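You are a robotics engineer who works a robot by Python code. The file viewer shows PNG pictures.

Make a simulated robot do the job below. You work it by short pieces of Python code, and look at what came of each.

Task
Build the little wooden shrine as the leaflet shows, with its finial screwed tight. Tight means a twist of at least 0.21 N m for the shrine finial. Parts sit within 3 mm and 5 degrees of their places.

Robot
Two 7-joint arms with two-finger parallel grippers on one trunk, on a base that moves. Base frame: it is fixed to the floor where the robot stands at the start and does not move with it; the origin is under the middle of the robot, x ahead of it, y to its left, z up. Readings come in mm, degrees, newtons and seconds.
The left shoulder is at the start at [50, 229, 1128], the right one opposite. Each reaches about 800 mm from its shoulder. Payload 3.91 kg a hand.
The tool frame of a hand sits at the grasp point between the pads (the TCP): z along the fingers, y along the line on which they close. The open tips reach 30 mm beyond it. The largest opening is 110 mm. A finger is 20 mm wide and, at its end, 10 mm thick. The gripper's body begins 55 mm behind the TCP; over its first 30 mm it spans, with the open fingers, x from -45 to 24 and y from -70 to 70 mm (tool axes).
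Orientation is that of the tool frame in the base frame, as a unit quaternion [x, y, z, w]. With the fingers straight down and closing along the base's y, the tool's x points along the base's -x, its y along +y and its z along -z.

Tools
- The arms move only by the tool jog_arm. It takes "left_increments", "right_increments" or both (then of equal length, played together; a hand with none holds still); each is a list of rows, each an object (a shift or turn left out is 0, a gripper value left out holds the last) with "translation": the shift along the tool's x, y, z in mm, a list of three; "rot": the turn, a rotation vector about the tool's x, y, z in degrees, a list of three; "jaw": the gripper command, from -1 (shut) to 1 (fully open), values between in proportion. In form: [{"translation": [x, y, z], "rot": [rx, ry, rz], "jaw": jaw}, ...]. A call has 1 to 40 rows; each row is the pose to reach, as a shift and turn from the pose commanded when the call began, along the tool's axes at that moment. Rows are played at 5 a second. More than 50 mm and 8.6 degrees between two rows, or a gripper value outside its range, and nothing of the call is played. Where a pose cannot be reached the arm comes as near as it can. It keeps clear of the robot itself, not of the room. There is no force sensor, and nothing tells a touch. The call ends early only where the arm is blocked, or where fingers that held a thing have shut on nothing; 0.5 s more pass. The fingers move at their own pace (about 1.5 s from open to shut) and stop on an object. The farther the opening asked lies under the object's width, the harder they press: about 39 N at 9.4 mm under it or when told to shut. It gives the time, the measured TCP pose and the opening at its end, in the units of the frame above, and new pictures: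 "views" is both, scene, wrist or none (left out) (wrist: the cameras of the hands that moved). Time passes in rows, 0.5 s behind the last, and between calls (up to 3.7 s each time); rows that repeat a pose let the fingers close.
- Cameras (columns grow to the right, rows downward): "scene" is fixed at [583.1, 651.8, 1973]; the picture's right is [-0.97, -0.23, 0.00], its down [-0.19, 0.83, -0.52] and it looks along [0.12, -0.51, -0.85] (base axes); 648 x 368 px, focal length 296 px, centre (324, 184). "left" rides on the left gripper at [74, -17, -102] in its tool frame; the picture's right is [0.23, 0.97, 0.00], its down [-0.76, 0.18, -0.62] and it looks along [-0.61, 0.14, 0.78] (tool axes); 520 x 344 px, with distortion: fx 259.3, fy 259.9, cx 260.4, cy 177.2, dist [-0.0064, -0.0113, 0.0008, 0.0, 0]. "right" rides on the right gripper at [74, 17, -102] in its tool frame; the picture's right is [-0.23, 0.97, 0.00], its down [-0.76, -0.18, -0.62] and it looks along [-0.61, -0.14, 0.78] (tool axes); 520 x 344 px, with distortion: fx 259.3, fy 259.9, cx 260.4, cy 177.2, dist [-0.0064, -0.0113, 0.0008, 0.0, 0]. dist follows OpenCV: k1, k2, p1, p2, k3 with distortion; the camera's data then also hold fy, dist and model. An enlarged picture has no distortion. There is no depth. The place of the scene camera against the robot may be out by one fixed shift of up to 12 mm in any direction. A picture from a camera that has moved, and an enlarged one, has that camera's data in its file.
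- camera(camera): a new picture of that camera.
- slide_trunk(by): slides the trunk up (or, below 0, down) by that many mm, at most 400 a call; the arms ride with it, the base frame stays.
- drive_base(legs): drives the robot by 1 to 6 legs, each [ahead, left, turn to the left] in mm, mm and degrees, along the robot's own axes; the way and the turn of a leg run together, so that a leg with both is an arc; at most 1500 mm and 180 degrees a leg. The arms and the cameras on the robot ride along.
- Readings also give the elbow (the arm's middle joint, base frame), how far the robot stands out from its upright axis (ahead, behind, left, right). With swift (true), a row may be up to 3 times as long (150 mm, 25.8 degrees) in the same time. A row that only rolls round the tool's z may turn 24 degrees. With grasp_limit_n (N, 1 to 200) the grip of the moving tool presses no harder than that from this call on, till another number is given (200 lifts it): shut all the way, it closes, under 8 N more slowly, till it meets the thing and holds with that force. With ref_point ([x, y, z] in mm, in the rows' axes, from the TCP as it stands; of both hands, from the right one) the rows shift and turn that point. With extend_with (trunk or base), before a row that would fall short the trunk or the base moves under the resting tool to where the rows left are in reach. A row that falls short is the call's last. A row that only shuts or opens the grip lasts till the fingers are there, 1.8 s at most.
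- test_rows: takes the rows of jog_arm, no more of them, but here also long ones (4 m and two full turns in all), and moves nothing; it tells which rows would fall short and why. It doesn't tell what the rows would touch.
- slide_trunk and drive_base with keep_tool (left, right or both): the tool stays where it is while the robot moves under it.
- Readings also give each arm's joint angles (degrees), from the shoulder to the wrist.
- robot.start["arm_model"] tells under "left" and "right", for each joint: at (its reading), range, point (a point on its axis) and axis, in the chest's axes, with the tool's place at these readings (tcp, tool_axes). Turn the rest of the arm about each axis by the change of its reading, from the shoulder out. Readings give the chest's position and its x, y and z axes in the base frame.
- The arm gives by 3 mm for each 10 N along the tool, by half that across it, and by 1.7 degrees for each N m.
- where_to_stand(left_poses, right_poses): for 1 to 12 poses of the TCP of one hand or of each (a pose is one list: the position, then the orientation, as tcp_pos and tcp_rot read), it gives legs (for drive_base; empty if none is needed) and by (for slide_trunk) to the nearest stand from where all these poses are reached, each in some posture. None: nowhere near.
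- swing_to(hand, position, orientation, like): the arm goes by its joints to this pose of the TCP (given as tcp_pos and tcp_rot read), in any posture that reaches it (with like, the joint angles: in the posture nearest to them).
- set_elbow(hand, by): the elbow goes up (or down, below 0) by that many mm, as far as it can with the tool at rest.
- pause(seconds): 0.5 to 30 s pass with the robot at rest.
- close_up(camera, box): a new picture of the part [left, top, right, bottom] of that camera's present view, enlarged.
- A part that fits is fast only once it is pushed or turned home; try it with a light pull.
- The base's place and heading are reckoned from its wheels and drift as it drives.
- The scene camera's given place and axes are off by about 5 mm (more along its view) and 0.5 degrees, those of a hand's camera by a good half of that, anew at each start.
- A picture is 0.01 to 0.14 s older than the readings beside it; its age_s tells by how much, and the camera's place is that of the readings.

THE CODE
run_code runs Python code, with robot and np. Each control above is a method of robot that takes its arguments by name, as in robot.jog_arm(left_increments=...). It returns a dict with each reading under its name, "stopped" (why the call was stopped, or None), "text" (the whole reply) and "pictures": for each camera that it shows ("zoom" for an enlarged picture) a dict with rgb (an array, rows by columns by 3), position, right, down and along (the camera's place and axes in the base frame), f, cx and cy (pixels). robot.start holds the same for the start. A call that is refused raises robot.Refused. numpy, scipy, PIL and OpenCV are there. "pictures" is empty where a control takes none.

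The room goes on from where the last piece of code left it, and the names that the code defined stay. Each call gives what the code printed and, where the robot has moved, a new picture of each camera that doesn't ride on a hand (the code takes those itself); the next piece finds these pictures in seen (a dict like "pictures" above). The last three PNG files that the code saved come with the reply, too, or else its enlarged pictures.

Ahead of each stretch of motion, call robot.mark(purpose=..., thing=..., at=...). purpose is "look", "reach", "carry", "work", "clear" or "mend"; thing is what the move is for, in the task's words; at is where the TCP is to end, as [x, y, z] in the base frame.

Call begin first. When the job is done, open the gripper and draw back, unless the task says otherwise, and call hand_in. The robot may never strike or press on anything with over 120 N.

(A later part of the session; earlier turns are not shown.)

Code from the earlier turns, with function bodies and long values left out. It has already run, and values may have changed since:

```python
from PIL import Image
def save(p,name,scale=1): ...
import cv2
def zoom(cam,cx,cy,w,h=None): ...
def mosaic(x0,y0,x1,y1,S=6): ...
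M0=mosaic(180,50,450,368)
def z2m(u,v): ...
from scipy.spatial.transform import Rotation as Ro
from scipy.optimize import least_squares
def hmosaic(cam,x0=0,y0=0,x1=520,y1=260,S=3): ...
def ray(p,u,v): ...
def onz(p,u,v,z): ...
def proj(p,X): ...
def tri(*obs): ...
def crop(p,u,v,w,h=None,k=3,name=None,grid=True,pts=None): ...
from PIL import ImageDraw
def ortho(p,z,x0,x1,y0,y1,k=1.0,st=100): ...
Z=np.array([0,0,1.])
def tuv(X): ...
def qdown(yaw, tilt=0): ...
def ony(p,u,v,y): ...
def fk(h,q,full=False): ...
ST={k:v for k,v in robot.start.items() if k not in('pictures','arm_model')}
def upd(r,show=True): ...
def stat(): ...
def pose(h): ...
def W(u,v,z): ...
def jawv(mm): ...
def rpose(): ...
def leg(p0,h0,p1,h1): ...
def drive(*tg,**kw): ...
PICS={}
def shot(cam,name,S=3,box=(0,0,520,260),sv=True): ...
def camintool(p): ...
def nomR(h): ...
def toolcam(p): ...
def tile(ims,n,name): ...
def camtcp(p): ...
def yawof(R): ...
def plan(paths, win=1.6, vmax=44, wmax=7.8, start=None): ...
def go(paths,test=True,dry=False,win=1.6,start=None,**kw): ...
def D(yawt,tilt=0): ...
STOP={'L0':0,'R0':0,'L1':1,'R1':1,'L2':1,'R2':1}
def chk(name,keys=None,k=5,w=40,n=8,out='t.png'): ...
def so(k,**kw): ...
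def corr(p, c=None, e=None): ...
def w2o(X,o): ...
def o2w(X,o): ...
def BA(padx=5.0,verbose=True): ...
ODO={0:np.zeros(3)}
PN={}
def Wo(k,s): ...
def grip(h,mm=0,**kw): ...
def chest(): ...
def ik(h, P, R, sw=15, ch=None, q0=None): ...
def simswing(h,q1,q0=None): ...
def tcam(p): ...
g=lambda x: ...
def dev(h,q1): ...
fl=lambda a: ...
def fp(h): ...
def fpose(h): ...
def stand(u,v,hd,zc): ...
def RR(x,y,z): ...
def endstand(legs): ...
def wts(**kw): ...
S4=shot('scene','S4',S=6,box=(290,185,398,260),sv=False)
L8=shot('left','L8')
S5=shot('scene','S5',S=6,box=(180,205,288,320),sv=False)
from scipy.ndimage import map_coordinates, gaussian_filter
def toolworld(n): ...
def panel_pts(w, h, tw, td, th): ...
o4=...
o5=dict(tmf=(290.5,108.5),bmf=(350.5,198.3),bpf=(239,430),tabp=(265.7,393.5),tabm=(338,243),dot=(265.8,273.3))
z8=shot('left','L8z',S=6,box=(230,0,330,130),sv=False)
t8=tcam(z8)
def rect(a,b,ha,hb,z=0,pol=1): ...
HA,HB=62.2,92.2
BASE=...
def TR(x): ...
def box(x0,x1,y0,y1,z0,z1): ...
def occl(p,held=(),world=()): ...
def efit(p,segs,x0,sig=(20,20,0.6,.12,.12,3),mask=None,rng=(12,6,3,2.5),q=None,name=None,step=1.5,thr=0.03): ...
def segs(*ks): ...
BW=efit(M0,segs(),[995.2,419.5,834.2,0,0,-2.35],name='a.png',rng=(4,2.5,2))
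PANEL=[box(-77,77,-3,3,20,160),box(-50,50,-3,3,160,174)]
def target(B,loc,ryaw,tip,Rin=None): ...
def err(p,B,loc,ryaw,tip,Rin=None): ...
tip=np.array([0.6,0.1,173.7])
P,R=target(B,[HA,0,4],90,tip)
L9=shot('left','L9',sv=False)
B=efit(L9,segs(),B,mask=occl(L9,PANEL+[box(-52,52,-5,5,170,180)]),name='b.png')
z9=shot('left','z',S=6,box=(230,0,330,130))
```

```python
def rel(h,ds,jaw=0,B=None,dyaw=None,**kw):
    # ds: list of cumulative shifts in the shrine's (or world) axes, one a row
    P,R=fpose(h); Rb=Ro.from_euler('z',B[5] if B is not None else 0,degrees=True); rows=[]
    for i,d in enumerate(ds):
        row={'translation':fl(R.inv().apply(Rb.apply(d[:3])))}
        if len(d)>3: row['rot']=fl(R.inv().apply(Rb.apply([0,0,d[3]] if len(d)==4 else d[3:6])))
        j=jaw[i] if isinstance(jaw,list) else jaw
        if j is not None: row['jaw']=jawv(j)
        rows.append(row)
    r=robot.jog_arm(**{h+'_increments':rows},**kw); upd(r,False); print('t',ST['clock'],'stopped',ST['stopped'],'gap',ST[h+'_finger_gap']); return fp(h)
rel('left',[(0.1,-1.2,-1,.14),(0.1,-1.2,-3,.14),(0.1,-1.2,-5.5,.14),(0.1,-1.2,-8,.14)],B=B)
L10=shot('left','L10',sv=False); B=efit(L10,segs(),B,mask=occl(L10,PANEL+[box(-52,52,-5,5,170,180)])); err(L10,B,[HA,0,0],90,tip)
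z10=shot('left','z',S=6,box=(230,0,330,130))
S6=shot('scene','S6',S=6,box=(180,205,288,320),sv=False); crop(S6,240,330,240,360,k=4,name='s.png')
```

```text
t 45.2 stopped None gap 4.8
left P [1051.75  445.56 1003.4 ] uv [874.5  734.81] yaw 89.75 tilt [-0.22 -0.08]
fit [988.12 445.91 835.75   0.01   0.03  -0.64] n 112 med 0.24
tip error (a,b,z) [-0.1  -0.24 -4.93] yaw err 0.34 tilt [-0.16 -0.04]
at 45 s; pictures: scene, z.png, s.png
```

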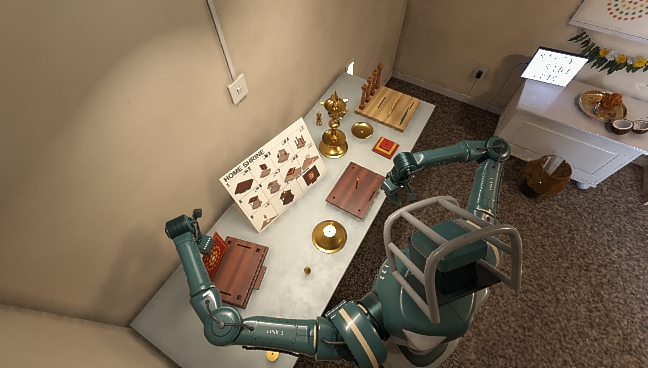

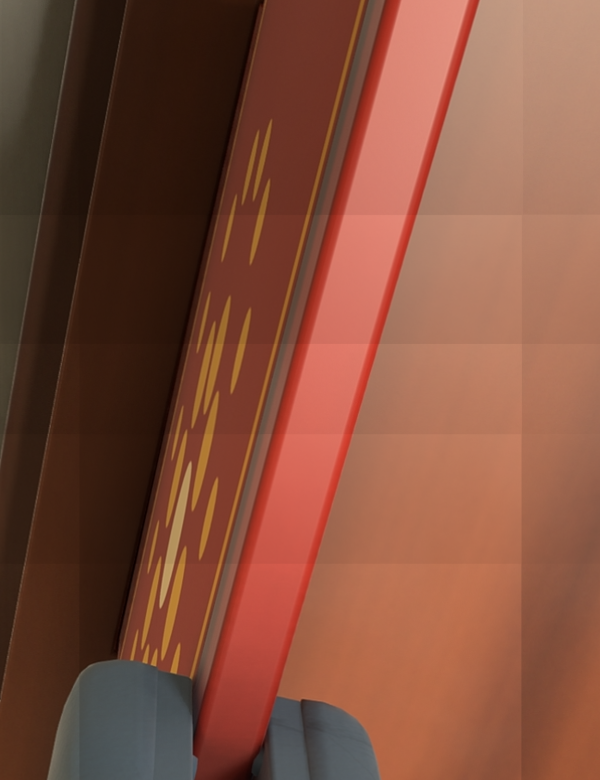

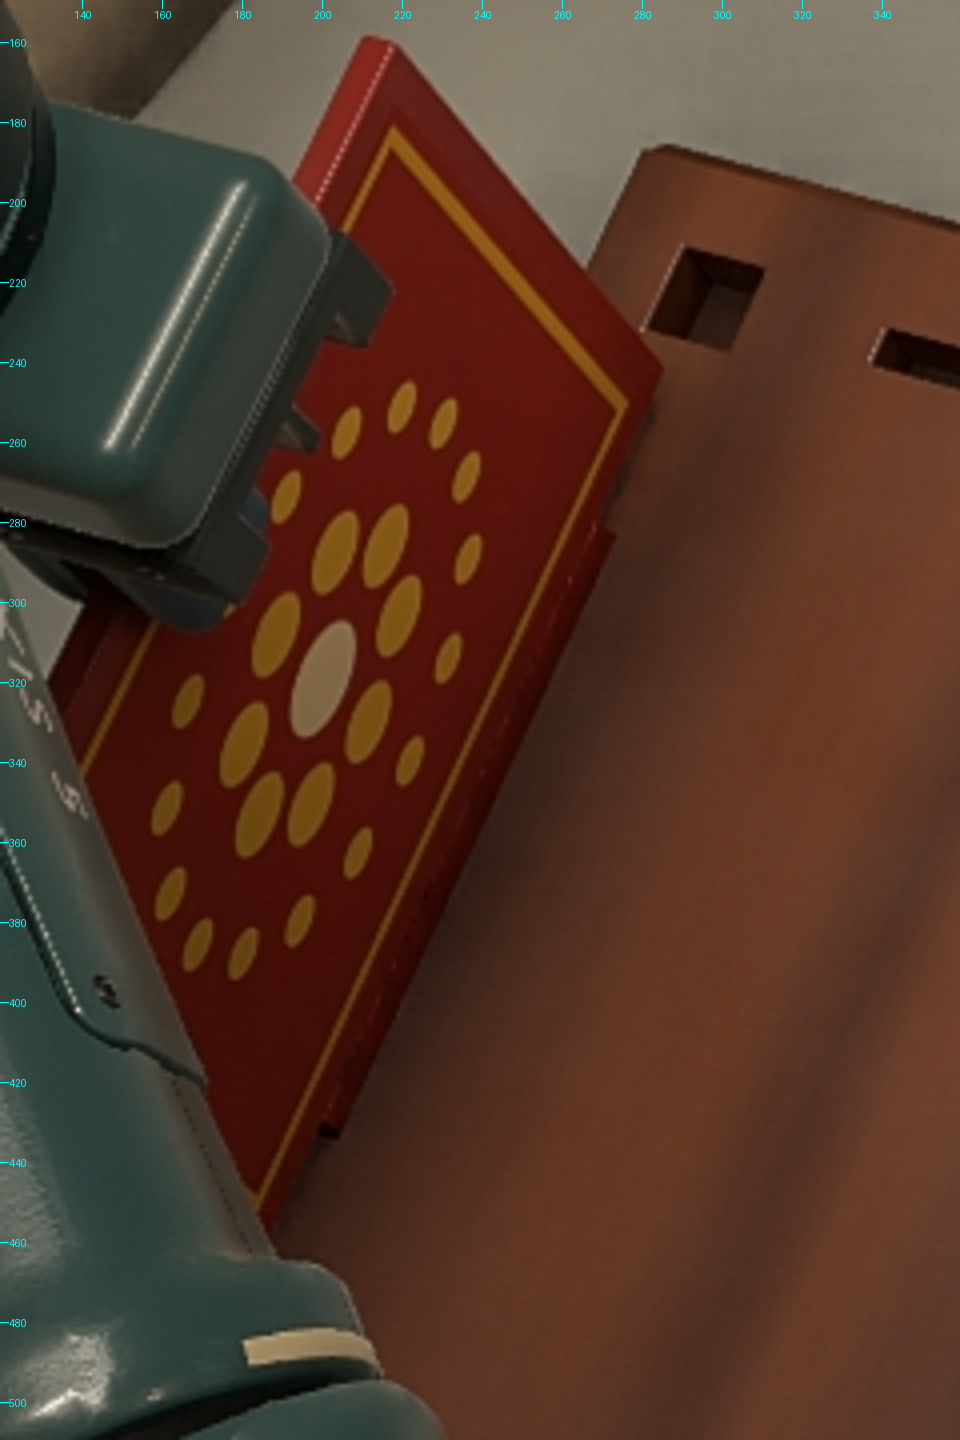

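```python
robot.mark(purpose='work',thing='back panel',at=[1052,446,994])
rel('left',[(0,0,-4,-.2),(0,0,-8,-.2),(0,0,-11.5,-.2),(0,0,-14.6,-.2)],B=B)
L11=shot('left','L11',sv=False); B=efit(L11,segs(),B,mask=occl(L11,PANEL+[box(-52,52,-5,5,170,180)])); err(L11,B,[HA,0,0],90,tip)
z11=shot('left','z',S=6,box=(230,0,330,130))
def shift(a,b,y0,y1,x0,x1): return cv2.phaseCorrelate(g(a['rgb'])[y0:y1,x0:x1].astype(np.float32),g(b['rgb'])[y0:y1,x0:x1].astype(np.float32))
print(shift(z10,z11,100,600,170,260))
```

```text
t 46.2 stopped None gap 4.8
left P [1052.9   445.49  995.75] uv [875.62 735.09] yaw 89.27 tilt [ 0.15 -0.03]
fit [990.79 446.66 835.63   0.01   0.01  -0.58] n 110 med 0.22
tip error (a,b,z) [  0.37  -0.43 -12.61] yaw err -0.15 tilt [0.15 0.04]
((0.6347214685001461, 0.3561132479506455), 0.8274604637993707)
at 46 s; pictures: scene, z.png
```

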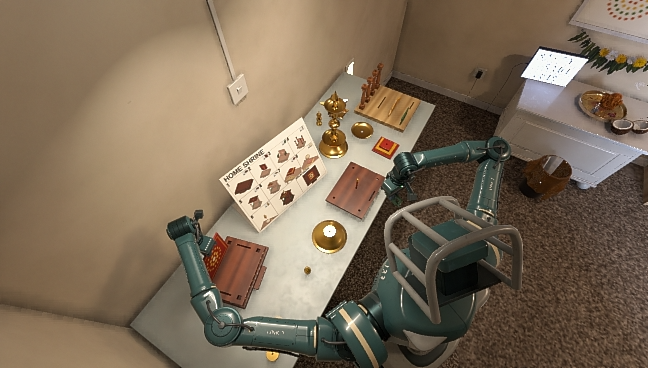

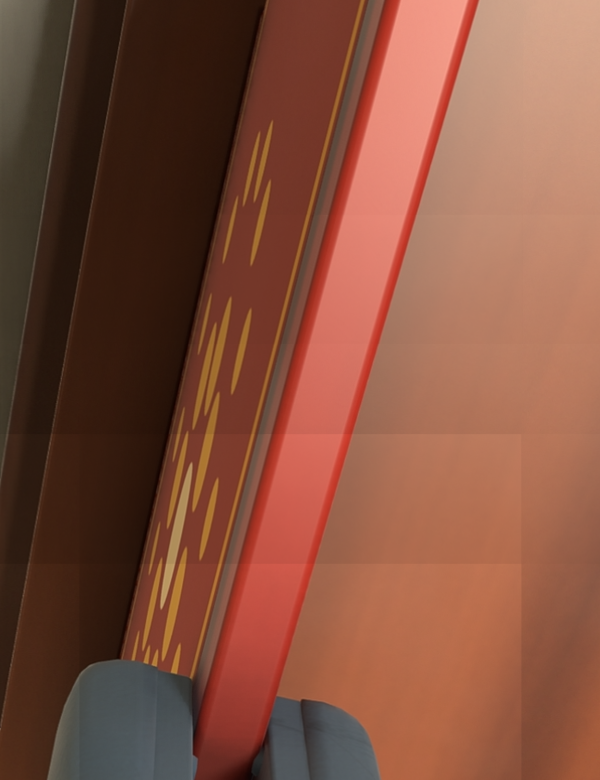

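```python
S7=shot('scene','S7',S=6,box=(180,205,288,320),sv=False)
rel('left',[(0,0,4),(0,0,7),(0,0,9)],B=B)
L12=shot('left','L12',sv=False); B2=efit(L12,segs(),B,mask=occl(L12,PANEL+[box(-52,52,-5,5,170,180)])); err(L12,B2,[HA,0,0],90,tip)
z12=shot('left','z',S=6,box=(230,0,330,130),sv=False); print(shift(z11,z12,100,600,170,260))
S8=shot('scene','S8',S=6,box=(180,205,288,320),sv=False)
tile([crop(S7,240,330,200,320,k=4),crop(S8,240,330,200,320,k=4)],2,'t.png')
for s in (S6,S7,S8): efit(s,segs('f+','f-','s-','b-'),BW,rng=(4,2.5,2))
print(shift(S7,S8,250,390,180,250),shift(S6,S7,250,390,180,250))
```

```text
t 47.3 stopped None gap 4.8
left P [1051.93  444.69  997.44] uv [874.92 734.03] yaw 89.22 tilt [-0.11  0.05]
fit [989.14 444.75 835.5   -0.     0.    -0.65] n 109 med 0.23
tip error (a,b,z) [  0.52  -0.17 -11.62] yaw err -0.12 tilt [-0.13  0.03]
((0.22360270488986345, 0.07091648551758567), 0.9796886326260037)
fit [995.19 419.57 834.1    0.01  -0.02  -2.37] n 208 med 0.26
fit [995.19 419.57 834.11   0.01  -0.02  -2.37] n 208 med 0.25
fit [995.18 419.57 834.12   0.01  -0.02  -2.37] n 208 med 0.25
((-0.917088083827025, -1.0107976685428923), 0.9733522240026498) ((4.190125568895944, 3.8153968068328368), 0.7956324308006851)
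at 47 s; pictures: scene, t.png
```

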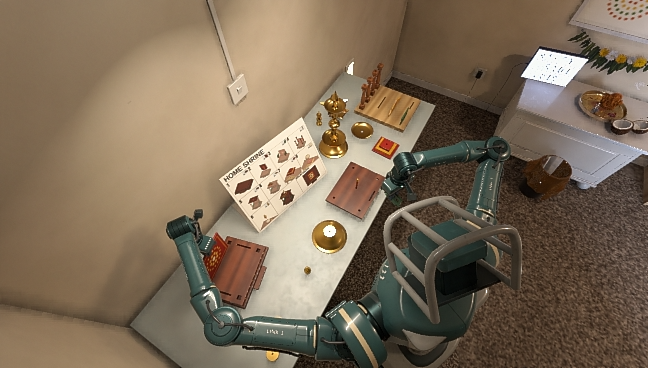

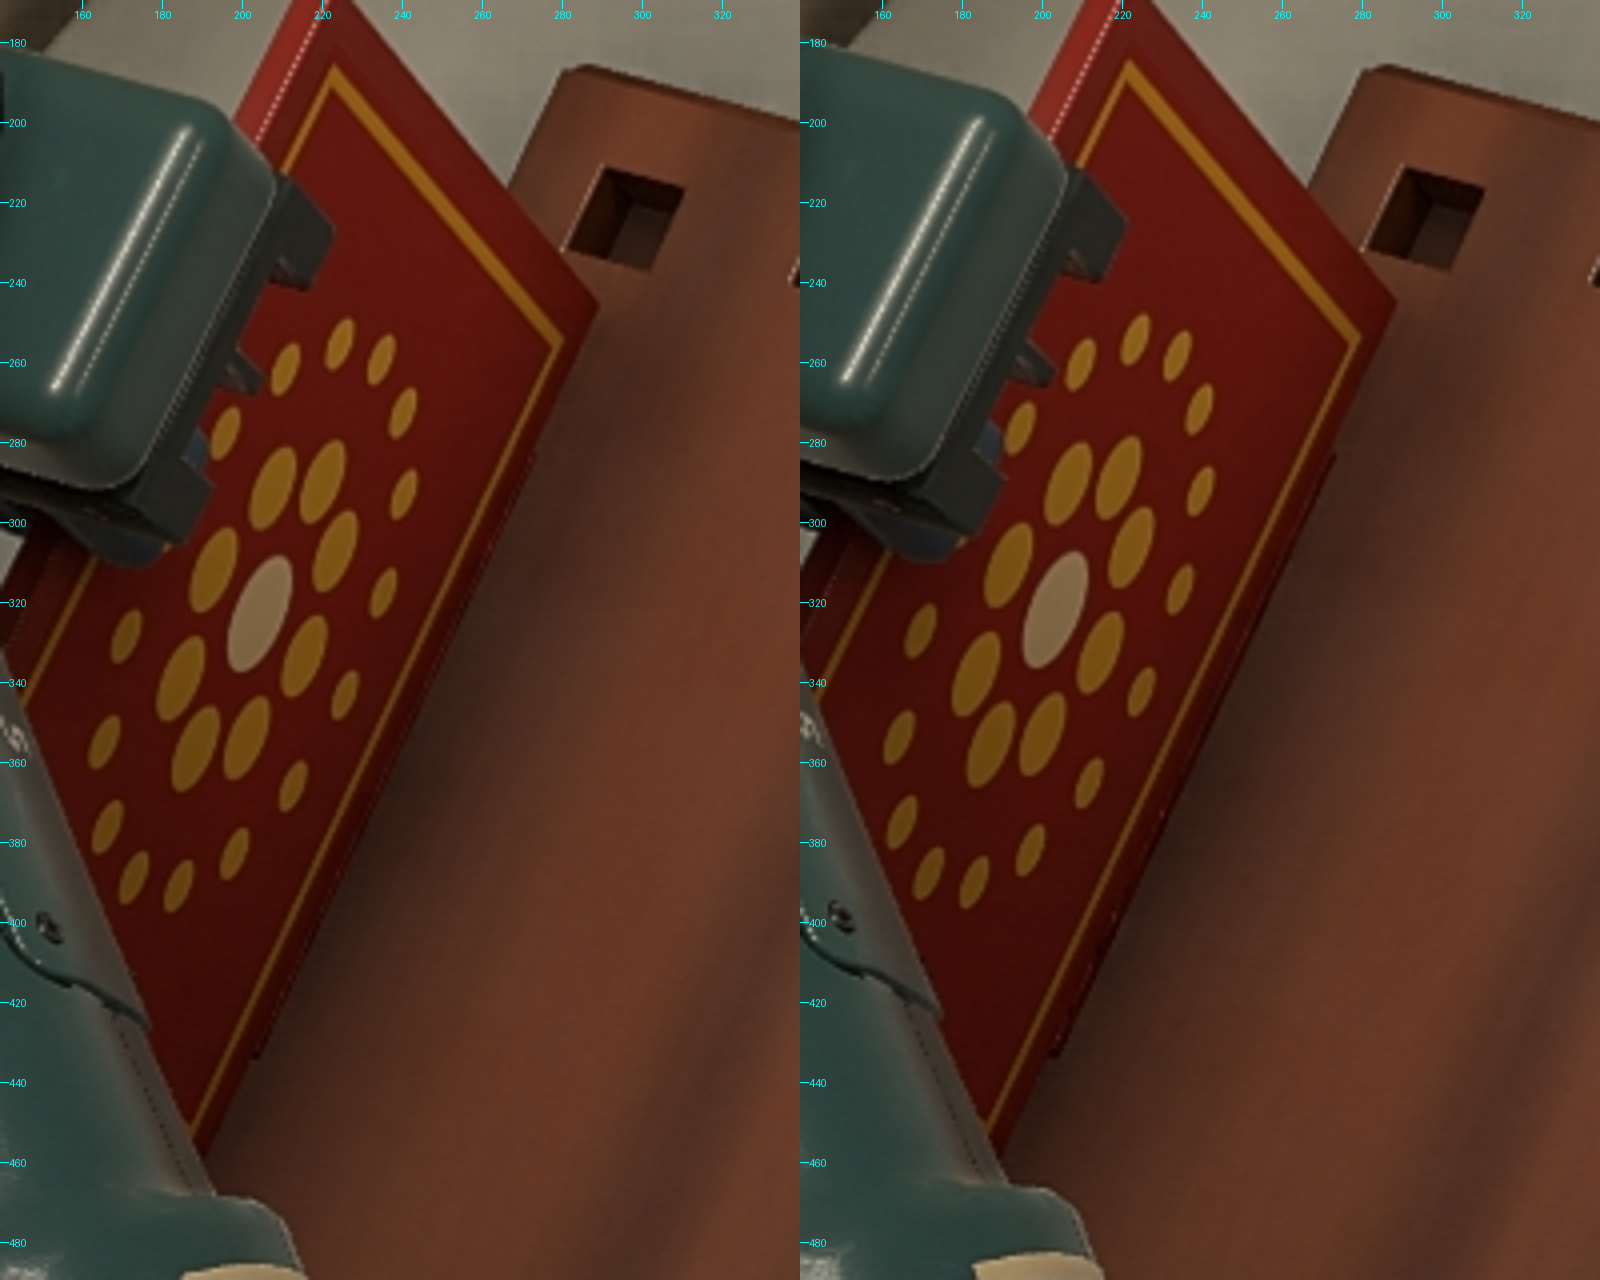

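```python
rel('left',[(0,0,-5),(0,0,-10),(0,0,-14),(0,0,-15)],B=B)
L13=shot('left','L13',sv=False); B2=efit(L13,segs(),B,mask=occl(L13,PANEL+[box(-52,52,-5,5,170,180)])); err(L13,B2,[HA,0,0],90,tip)
z13=shot('left','z',S=6,box=(230,0,330,130),sv=False); print(shift(z11,z13,100,600,170,260))
S9=shot('scene','S9',S=6,box=(180,205,288,320),sv=False); print(shift(S7,S9,250,390,180,250))
t,Rb=TR(BW)
for nm,uv in (('bottom-',(288.7,245.3)),('top-',(222.5,165))):
    a,d=ray(corr(S7),*uv); a=Rb.inv().apply(a-t); d=Rb.inv().apply(d); print(nm,a+d*(HA-3+.4-a[0])/d[0])
tile([crop(S7,260,230,100,160,k=8),crop(S9,260,230,100,160,k=8)],2,'t.png')
```

```text
t 48.4 stopped None gap 4.8
left P [1050.99  445.4   996.03] uv [873.82 734.44] yaw 89.31 tilt [ 0.43 -0.43]
fit [989.56 445.54 835.19   0.    -0.01  -0.57] n 109 med 0.24
tip error (a,b,z) [  0.8   -1.3  -12.73] yaw err -0.13 tilt [ 0.49 -0.39]
((0.21394383133402783, 0.26779044696095866), 0.5405074820624457)
((0.2421466374983865, 0.06377410895741775), 0.9831050965521071)
bottom- [ 59.6  -76.68   2.61]
top- [ 59.6  -76.37 143.49]
at 48 s; pictures: scene, t.png
```

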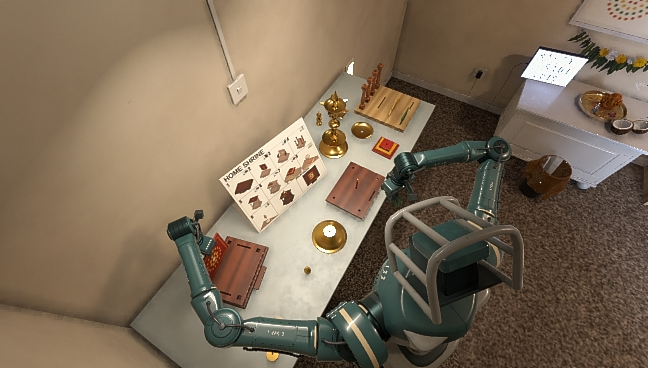

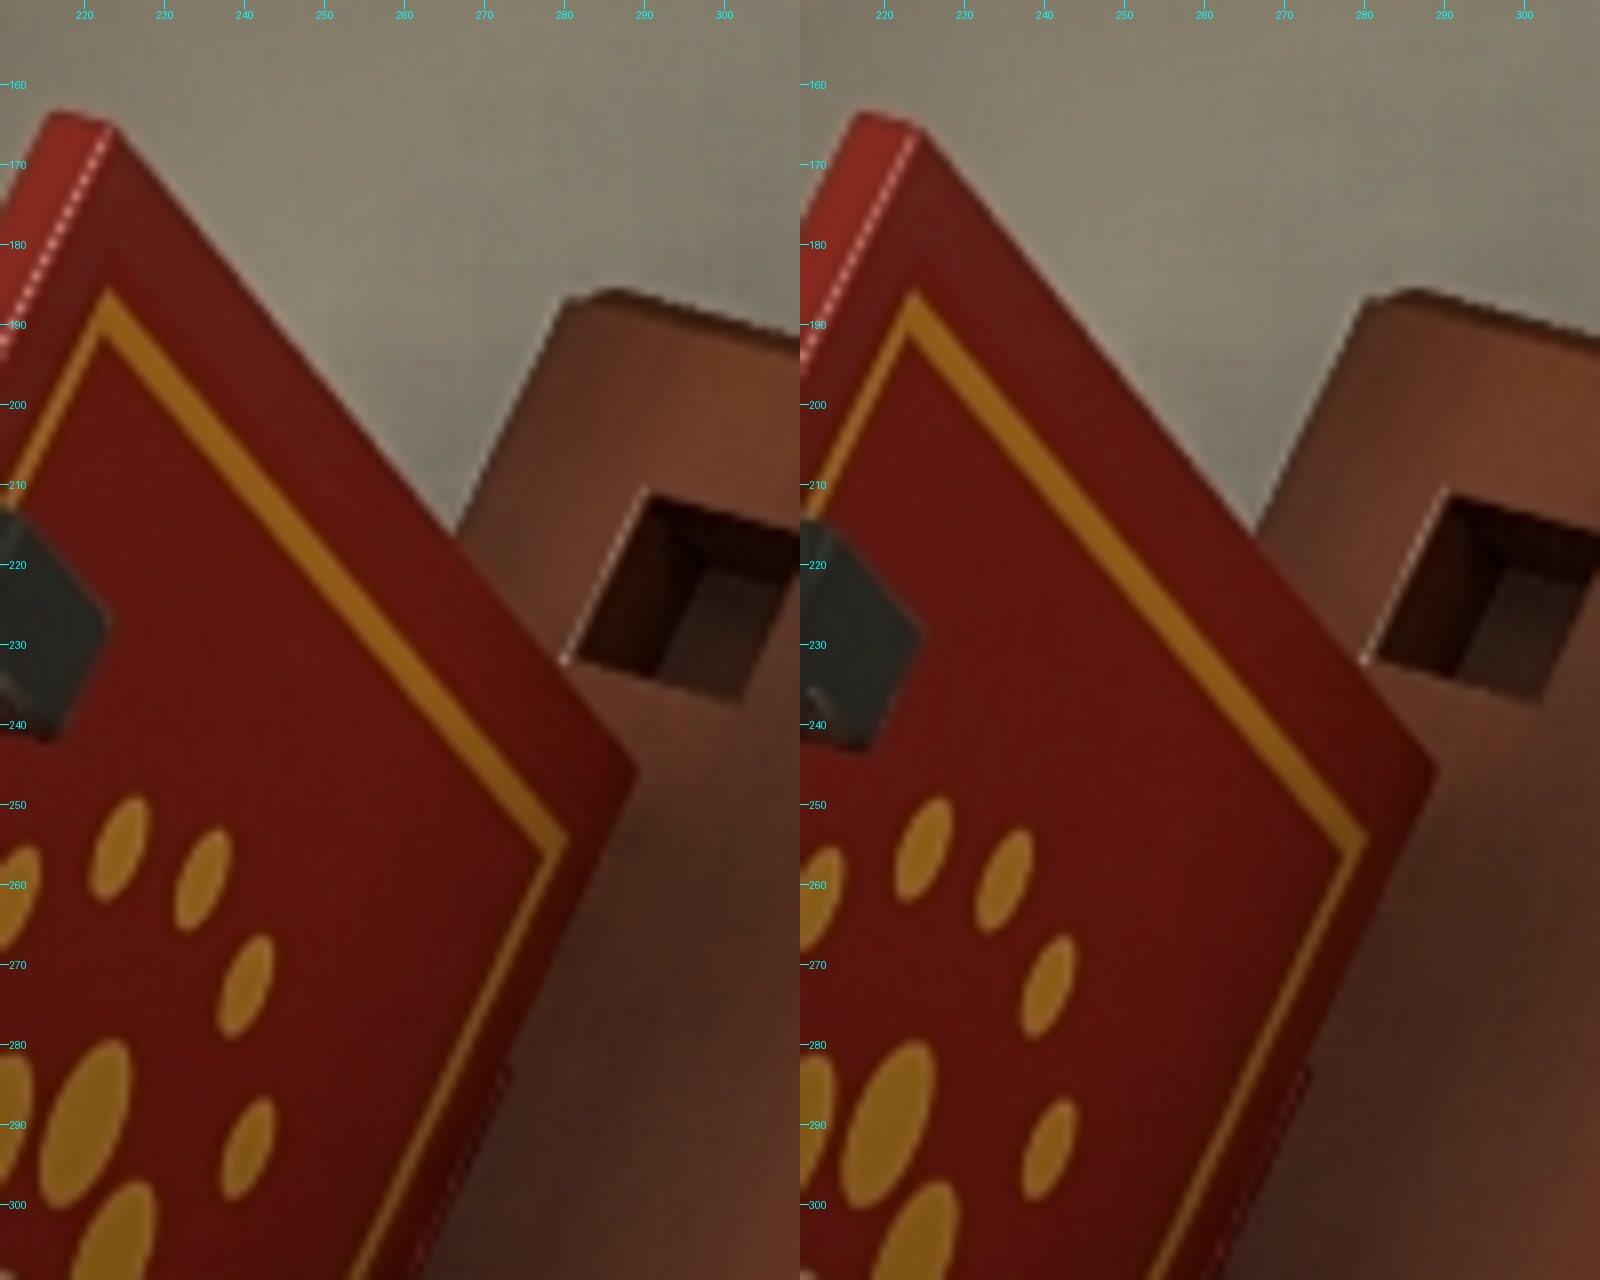

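```python
rel('left',[(0,0,6),(0,0,12),(0,0,16.5)],B=B)
L14=shot('left','L14',sv=False); B2=efit(L14,segs(),B,mask=occl(L14,PANEL+[box(-52,52,-5,5,170,180)])); err(L14,B2,[HA,0,0],90,tip)
S10=shot('scene','S10',S=6,box=(180,205,288,320),sv=False); print(shift(S9,S10,250,390,180,250)); efit(S10,segs('f+','f-','s-','b-'),BW,rng=(4,2.5,2))
tile([crop(S9,260,260,100,100,k=8),crop(S10,260,260,100,100,k=8)],2,'t.png')
```

```text
t 49.4 stopped None gap 4.8
left P [1052.    444.96  999.09] uv [874.92 734.31] yaw 89.11 tilt [-0.07 -0.24]
fit [989.04 446.49 835.38   0.    -0.    -0.73] n 110 med 0.24
tip error (a,b,z) [  0.35  -1.48 -10.  ] yaw err -0.20 tilt [-0.11 -0.2 ]
((-1.6941218488956125, -1.6779463493998747), 1.0312862797283833)
fit [995.19 419.57 834.12   0.01  -0.02  -2.37] n 208 med 0.25
at 49 s; pictures: scene, t.png
```

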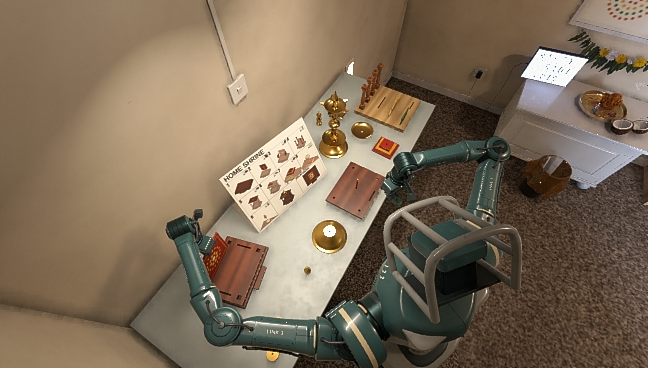

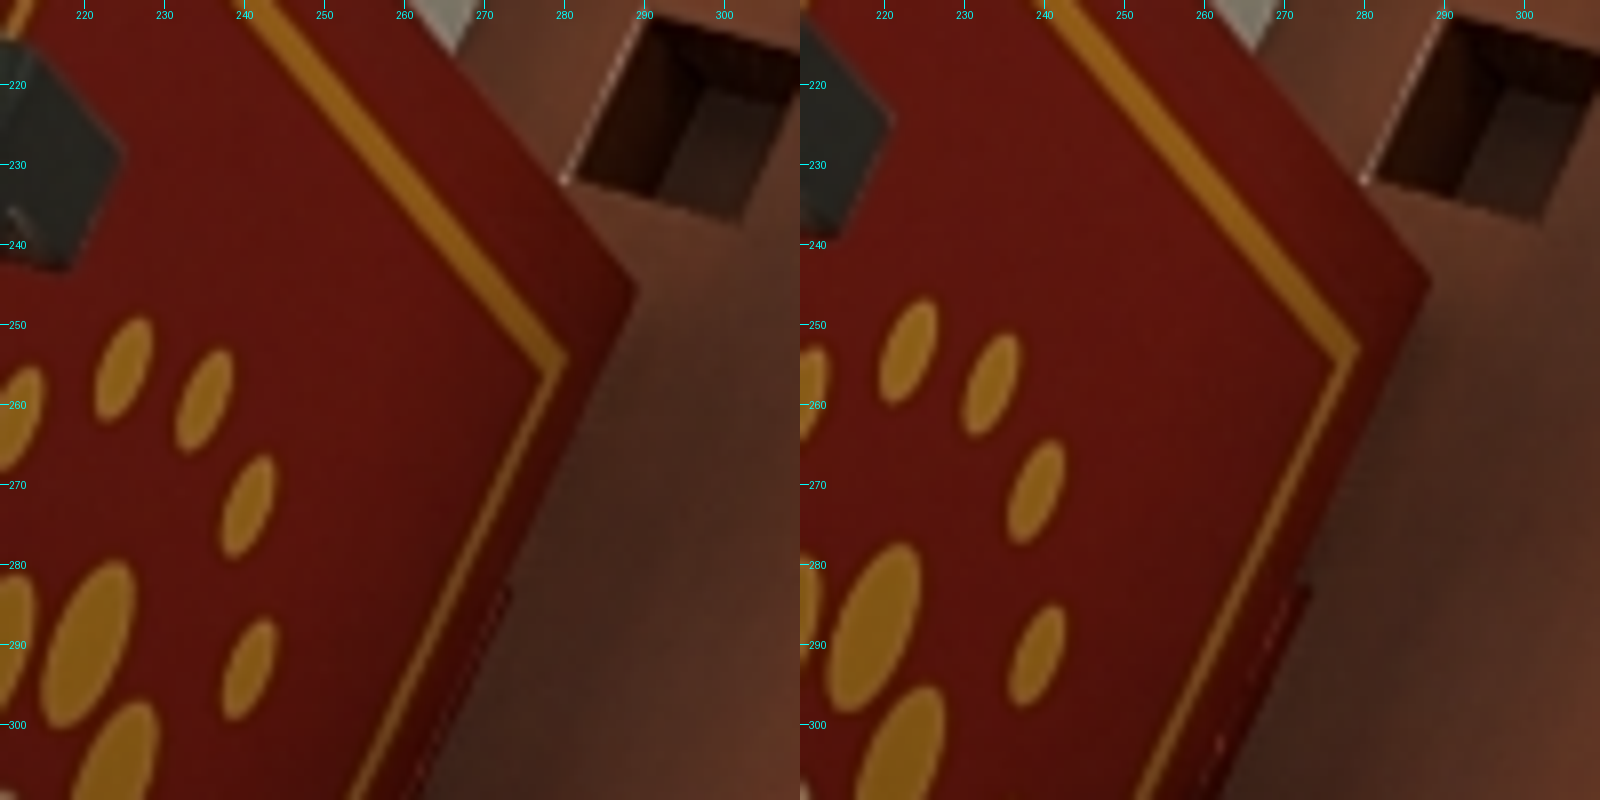

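```python
rel('left',[(-.2,.3,5),(-.3,.6,10),(-.3,.6,13.5)],B=B)
L15=shot('left','L15',sv=False); B=efit(L15,segs(),B,mask=occl(L15,PANEL+[box(-52,52,-5,5,170,180)])); err(L15,B,[HA,0,0],90,tip)
z15=shot('left','z',S=6,box=(230,0,330,130),sv=False); print(shift(z9,z15,100,300,215,280),shift(z9,z15,400,640,140,220))
S11=shot('scene','S11',S=6,box=(180,205,288,320),sv=False)
def gam(p,k=.6): q=dict(p); q['rgb']=(255*(p['rgb']/255.)**k).astype(np.uint8); return q
tile([crop(gam(z9),140,600,120,120,k=6),crop(gam(z15),140,600,120,120,k=6),crop(gam(z9),250,60,120,120,k=6),crop(gam(z15),250,60,120,120,k=6)],2,'t.png')
```

```text
t 50.3 stopped None gap 4.8
left P [1053.51  445.18 1011.41] uv [876.3  734.97] yaw 89.16 tilt [-0.02 -0.49]
fit [991.46 445.39 833.89   0.    -0.02  -0.7 ] n 112 med 0.22
tip error (a,b,z) [ 0.43 -0.62  4.33] yaw err -0.15 tilt [ 0.02 -0.45]
((0.48636630366522127, 0.1232842509322154), 0.3823206324047512) ((1.5556734230888623, 0.1847755709226817), 0.6504333384831746)
at 50 s; pictures: scene, t.png
```

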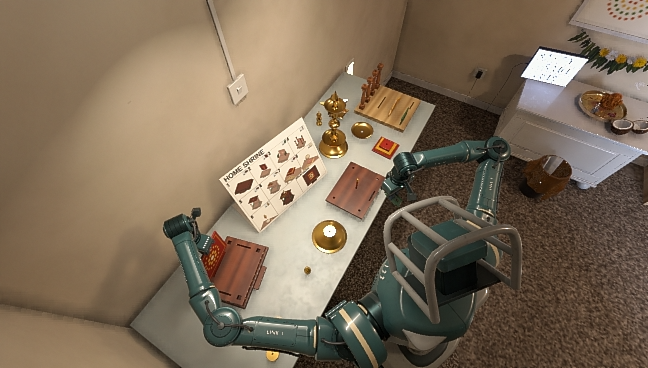

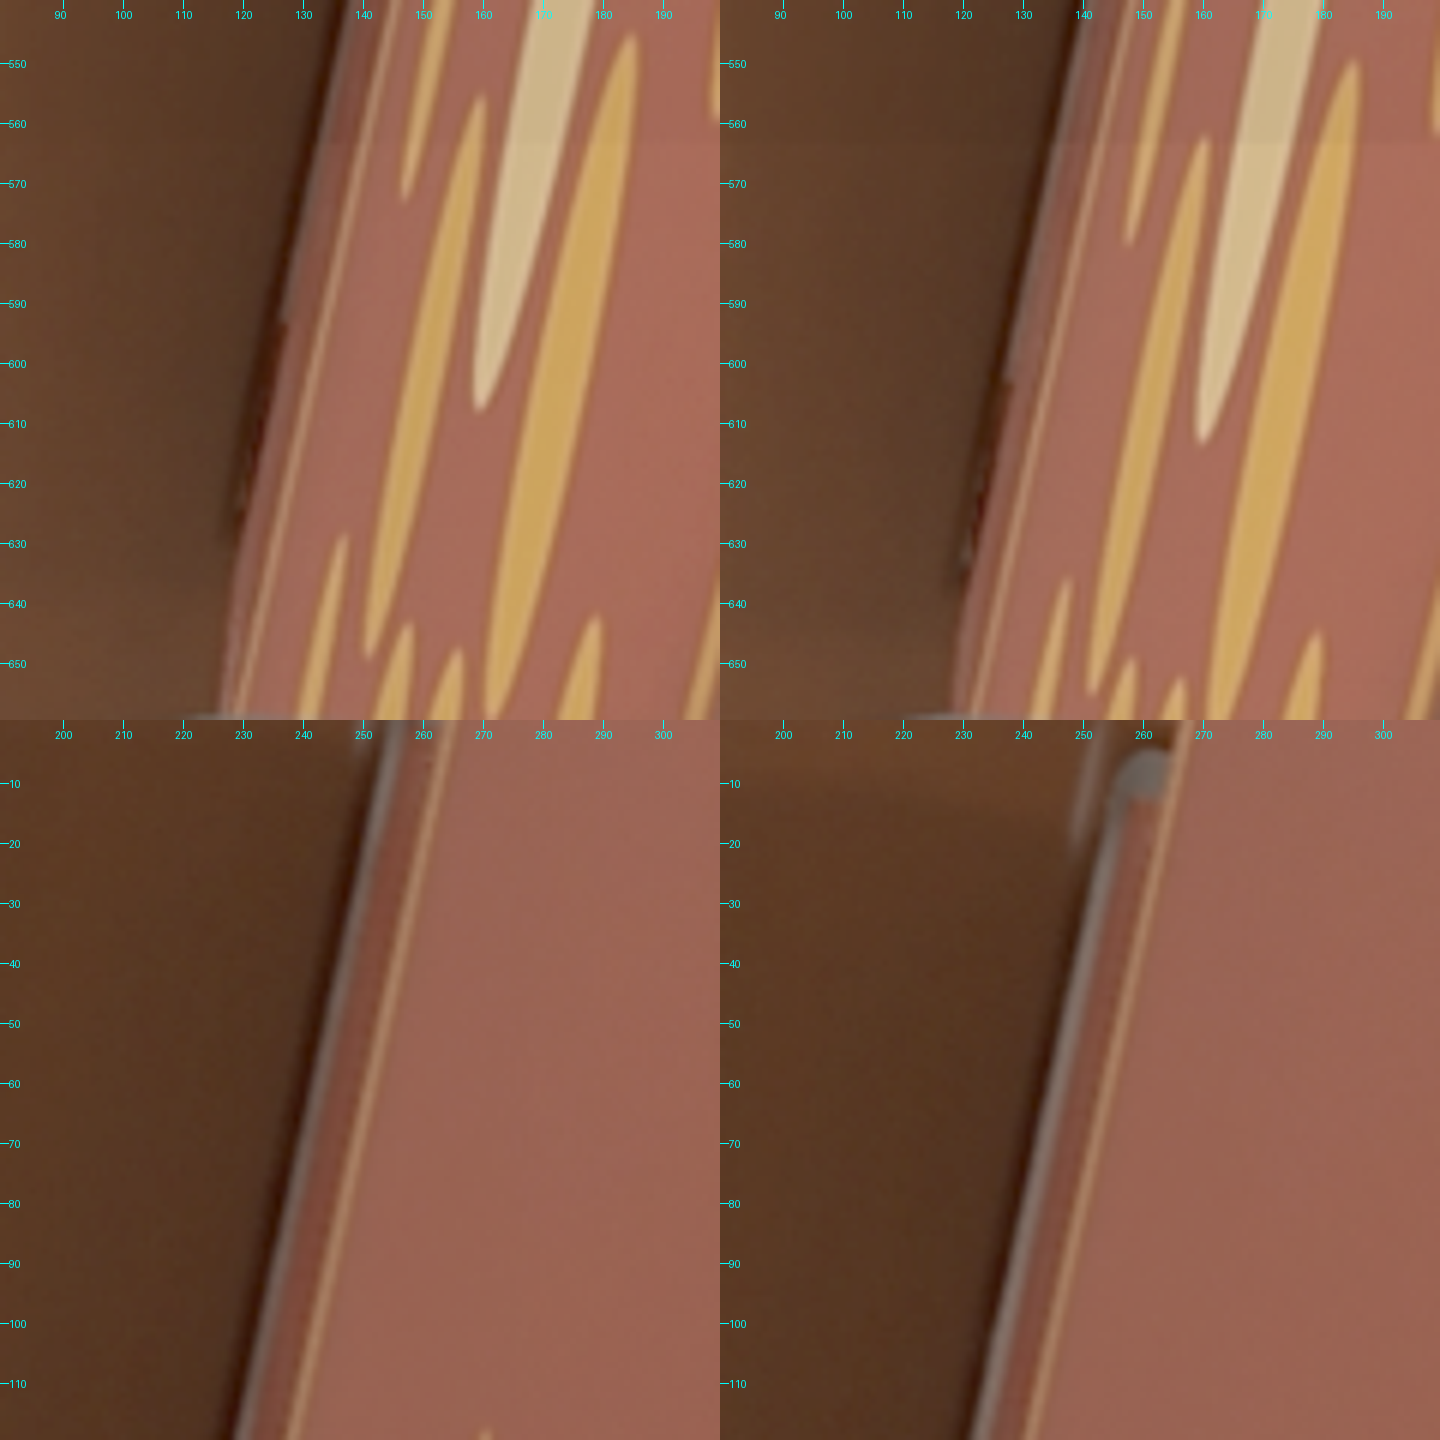

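```python
t8=tcam(z15); tip=tip+onz(t8,128,602.5,161)-onz(t8,127,593,161); print(tip); e=err(L15,B,[HA,0,0],90,tip)
a_,b_=-e[0],-e[1]
P0,_=fpose('left')
P1,_=rel('left',[(a_,b_,-1.5),(a_,b_,-4),(a_,b_,-7),(a_,b_,-10)],B=B)
if P0[2]-P1[2]>8:
    P2,_=rel('left',[(0,0,-5),(0,0,-10),(0,0,-13)],B=B)
    S12=shot('scene','S12',S=6,box=(180,205,288,320),sv=False); print(shift(S9,S12,250,390,180,250))
    over=13-(P1[2]-P2[2]); print('over',over)
    P3,_=rel('left',[(0,0,over*.6),(0,0,over+1)],B=B)
    S13=shot('scene','S13',S=6,box=(180,205,288,320),sv=False); print(shift(S12,S13,250,390,180,250))
```

```text
[ -1.02   0.62 173.7 ]
tip error (a,b,z) [-0.09  1.    4.31] yaw err -0.15 tilt [ 0.02 -0.45]
t 51.6 stopped None gap 4.8
left P [1052.38  444.71 1001.86] uv [875.35 734.19] yaw 89.24 tilt [-0.08 -0.17]
t 52.5 stopped None gap 4.8
left P [1052.19  445.11  996.24] uv [875.06 734.51] yaw 89.25 tilt [ 0.15 -0.47]
((-0.31931078605094854, -0.12403767574977564), 0.9690377878278126)
over 7.378964424985497
t 53.4 stopped None gap 4.8
left P [1050.98  443.95  997.01] uv [874.23 733.05] yaw 89.21 tilt [-0.02 -0.1 ]
((0.6000917462041713, -0.981429107258549), 1.000793104002505)
at 53 s; pictures: scene, 603_zoom.png, 607_zoom.png, 608_zoom.png
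```

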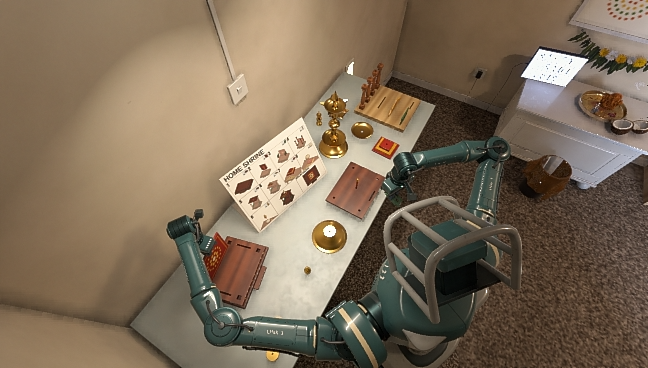

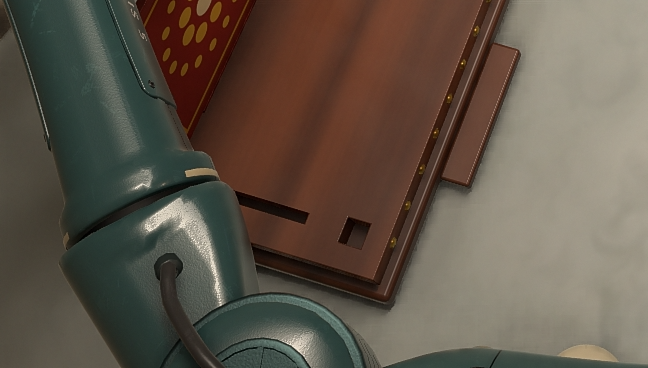

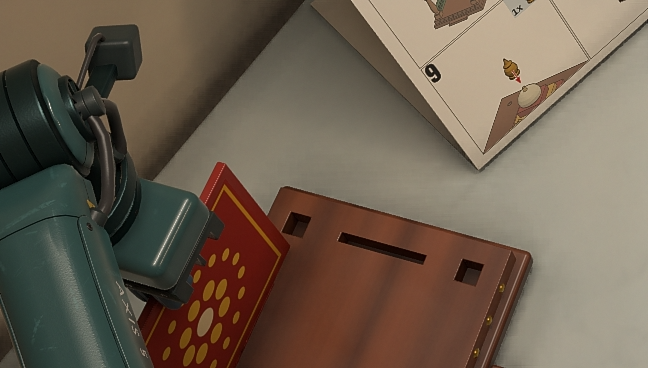

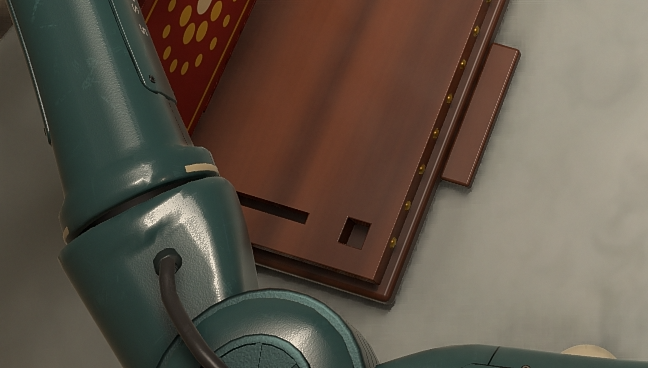

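```python
robot.mark(purpose='clear',thing='back panel',at=fl(RR(400,0,1090)))
rel('left',[(0.5,0.3,-1.5),(0.5,0.3,-1.5),(0.5,0.3,-1.5)],jaw=[0,36,36],B=B)
go({'left':[dict(d=[0,0,55],jaw=36),dict(P=RR(400,0,1090),R=qdown(rpose()[1]+90))],'right':[dict(jaw=0),dict(P=RR(400,-245,1000))]})
S14=shot('scene','S14',S=6,box=(180,205,288,320),sv=False); print(shift(S12,S14,250,390,180,250)); crop(S14,330,380,460,580,k=2,name='s.png')
```

```text
t 54.5 stopped None gap 36.1
left P [1052.64  444.4   995.85] uv [875.69 733.97] yaw 89.21 tilt [-0.01 -0.21]
rows 14
t 57.8 stopped None robot [337.5, 448.2, -41.1] uv [ 191.98  530.07 1127.4 ] out [457.0, 295.0, 344.0, 550.0]
  left [ 641.5  187.3 1091.7] uv [558.2  367.45] yaw 49.03 zdir(deg) [-0.42 -0.19] gap 36.1 q [112.4, 15.1, -88.4, 93.7, -67.6, 95.5, -9.8] elb uv [ 613.33  661.62 1243.2 ]
  right [ 480.     1.1 1000.1] uv [458.51 142.03] yaw -41.69 zdir(deg) [0. 0.] gap 5.1 q [108.6, 59.1, -100.0, 116.2, -79.0, 91.2, -123.1] elb uv [ 191.44   -2.38 1182.1 ]
((0.2068362907726069, 1.1265580540368347), 0.9009531677505116)
at 58 s; pictures: scene, s.png
```

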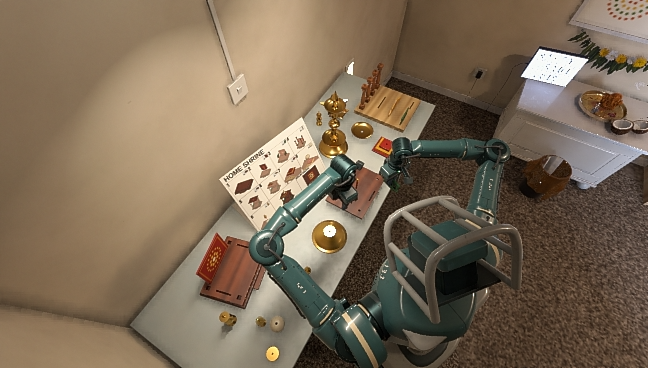

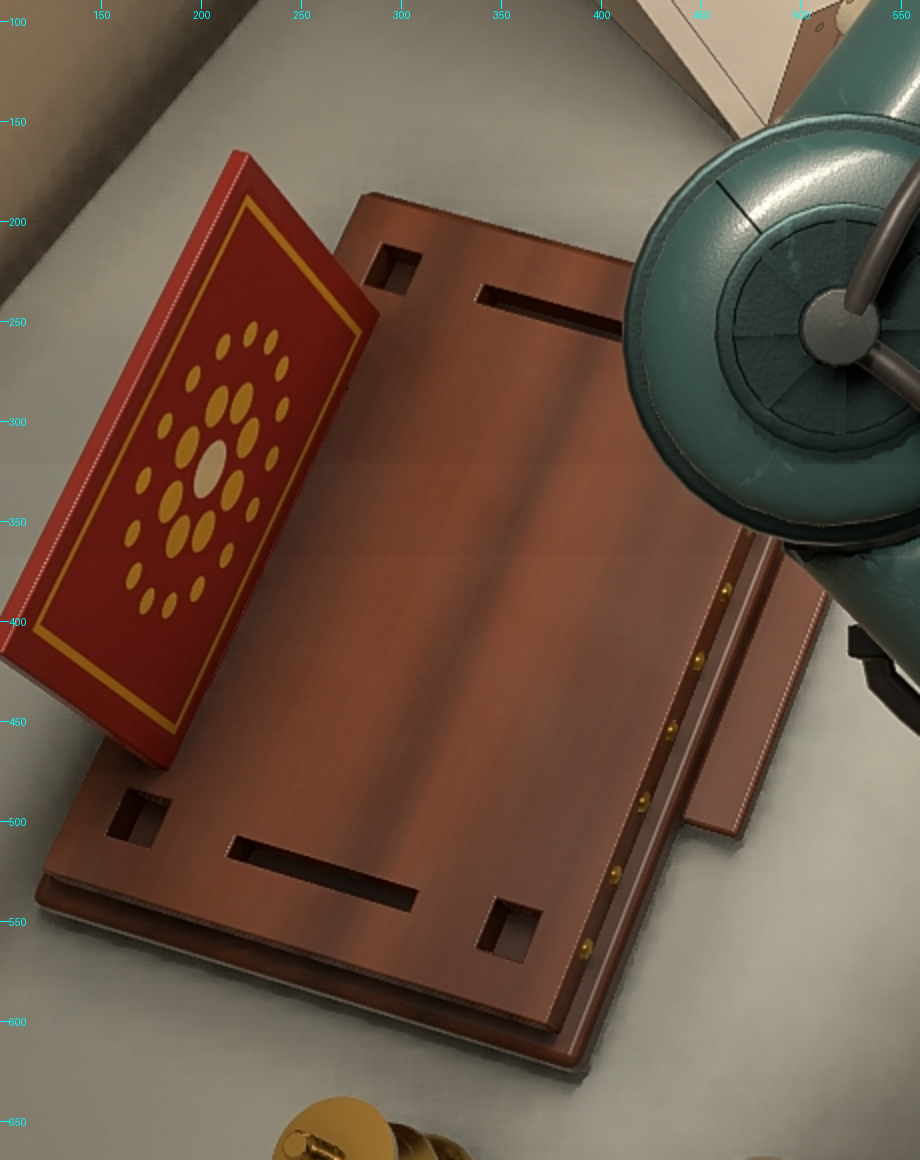

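```python
robot.mark(purpose='carry',thing='side rail',at=[989,353,873])
drive((190,525,27))
print(ik('right',[989,353,873],qdown(-0.6),10))
go({'right':[dict(P=[985,335,935],R=qdown(-0.6),jaw=0)]})
R10=shot('right','R10'); STOP['R10']=4
```

```text
legs [[-2.19 -5.18 51.  ]]
t 60.4 stopped None robot [338.3, 446.2, 8.5] uv [ 190.54  526.59 1127.4 ] out [457.0, 295.0, 343.0, 550.0]
  left [ 732.9  504.5 1092.1] uv [552.4  697.51] yaw 98.60 zdir(deg) [-0.31 -0.19] gap 36.1 q [112.4, 15.1, -88.4, 93.6, -67.6, 95.7, -9.8] elb uv [ 362.41  931.11 1242.3 ]
  right [768.7 262.  999.3] uv [657.85 476.22] yaw 8.02 zdir(deg) [0.11 0.01] gap 5.1 q [108.6, 59.1, -100.0, 116.2, -79.0, 91.2, -123.1] elb uv [ 595.63  183.64 1178.4 ]
(array([  87.35,   15.74, -100.8 ,   40.55,  -82.86,   80.6 , -146.46]), np.float64(586.0029674881316), array([ 729.53,  208.57, 1109.62]))
rows 7
t 62.2 stopped None robot [338.3, 446.2, 8.4] uv [ 190.48  526.46 1128.1 ] out [672.0, 295.0, 343.0, 384.0]
  left [ 732.9  504.2 1092.2] uv [552.49 697.22] yaw 98.51 zdir(deg) [-0.32 -0.02] gap 36.1 q [112.4, 15.0, -88.5, 93.7, -67.6, 95.7, -9.8] elb uv [ 362.35  929.94 1244.6 ]
  right [985.9 332.8 935.1] uv [844.67 607.69] yaw -0.69 zdir(deg) [0. 0.] gap 5.1 q [93.8, 20.4, -100.4, 46.8, -81.2, 85.8, -145.2] elb uv [ 639.25  387.96 1144.8 ]
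at 62 s; pictures: scene, R10.png
```

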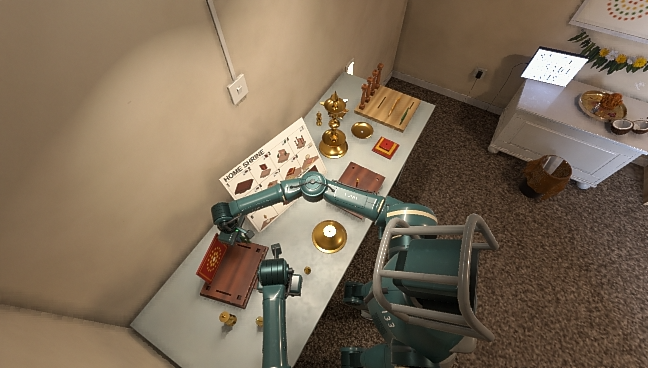

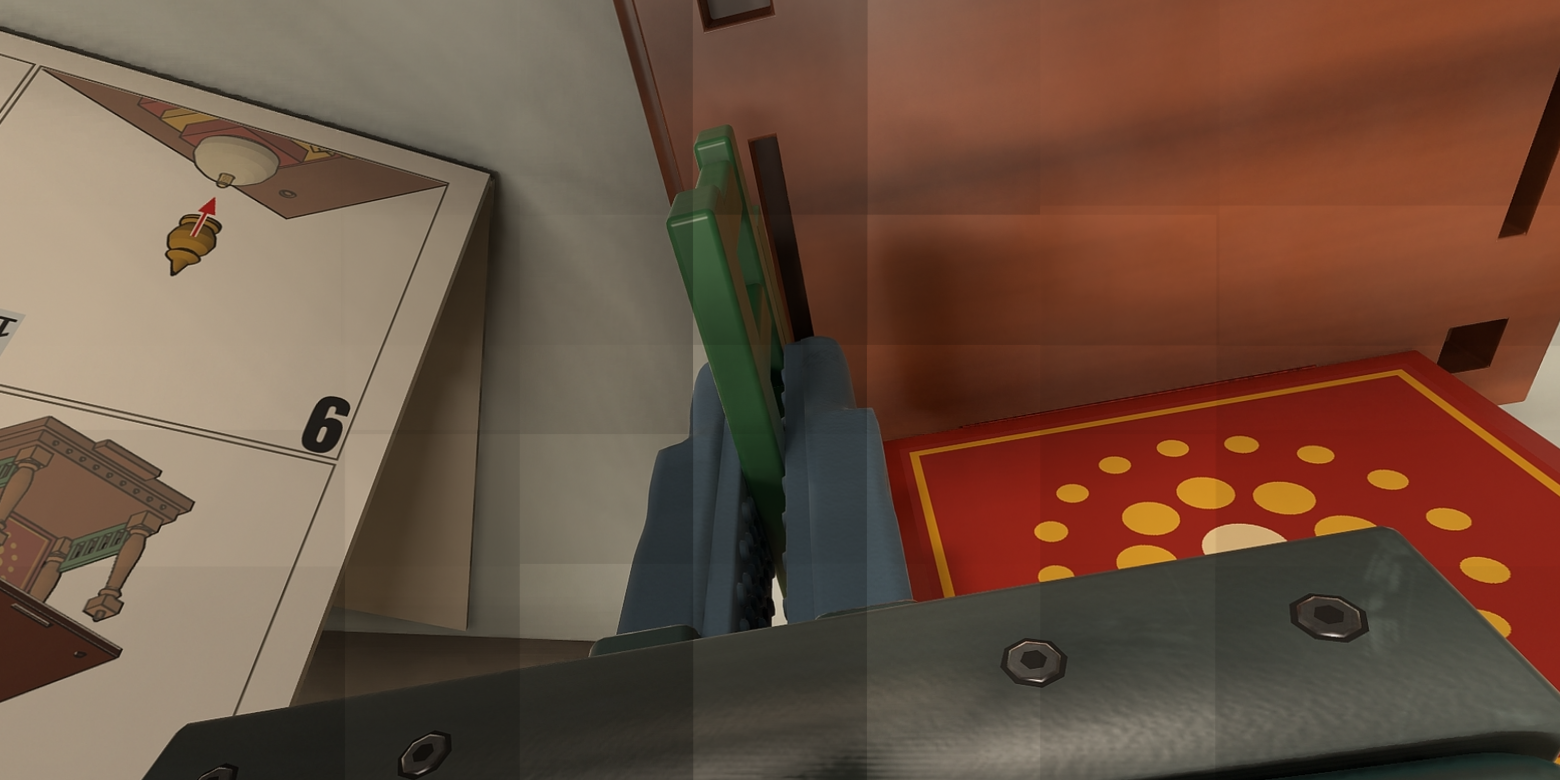

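```python
def binit(p,pairs,z=834.7,yaw=None):
    X=np.array([onz(corr(p),*uv,z)[:2] for uv,_ in pairs]); A=np.array([a for _,a in pairs],float)
    if yaw is None:
        a=(A-A.mean(0))@[1,1j]; x=(X-X.mean(0))@[1,1j]; yaw=np.degrees(np.angle((x*a.conj()).sum()))
    t=X.mean(0)-Ro.from_euler('z',yaw,degrees=True).apply([*A.mean(0),0])[:2]
    return np.array([*t,z,0,0,yaw])
def wbox(B,b): t,R=TR(B); return R.apply(b)+t
BUILT=[box(HA-4,HA+4,-78,78,0,141)]
RAIL=[box(-47,47,-3,3,-10,38),box(-30,30,-3,3,38,51)]
B=binit(R10,[((777,134),(-30.7,-HB+3.5)),((1526,232),(30.7,HB+3.5))]); print(B)
B=efit(R10,segs(),B,mask=occl(R10,RAIL,[wbox(B,b) for b in BUILT]),name='b.png',rng=(5,3,2.5))
zr=shot('right','z',S=6,box=(200,20,290,130),sv=False); crop(gam(zr,.8),230,260,260,320,k=4,name='a.png')
```

```text
[986.56 427.76 834.7    0.     0.    -2.06]
fit [987.23 427.98 834.12  -0.05   0.1   -2.11] n 140 med 0.27
at 62 s; pictures: b.png, a.png
```

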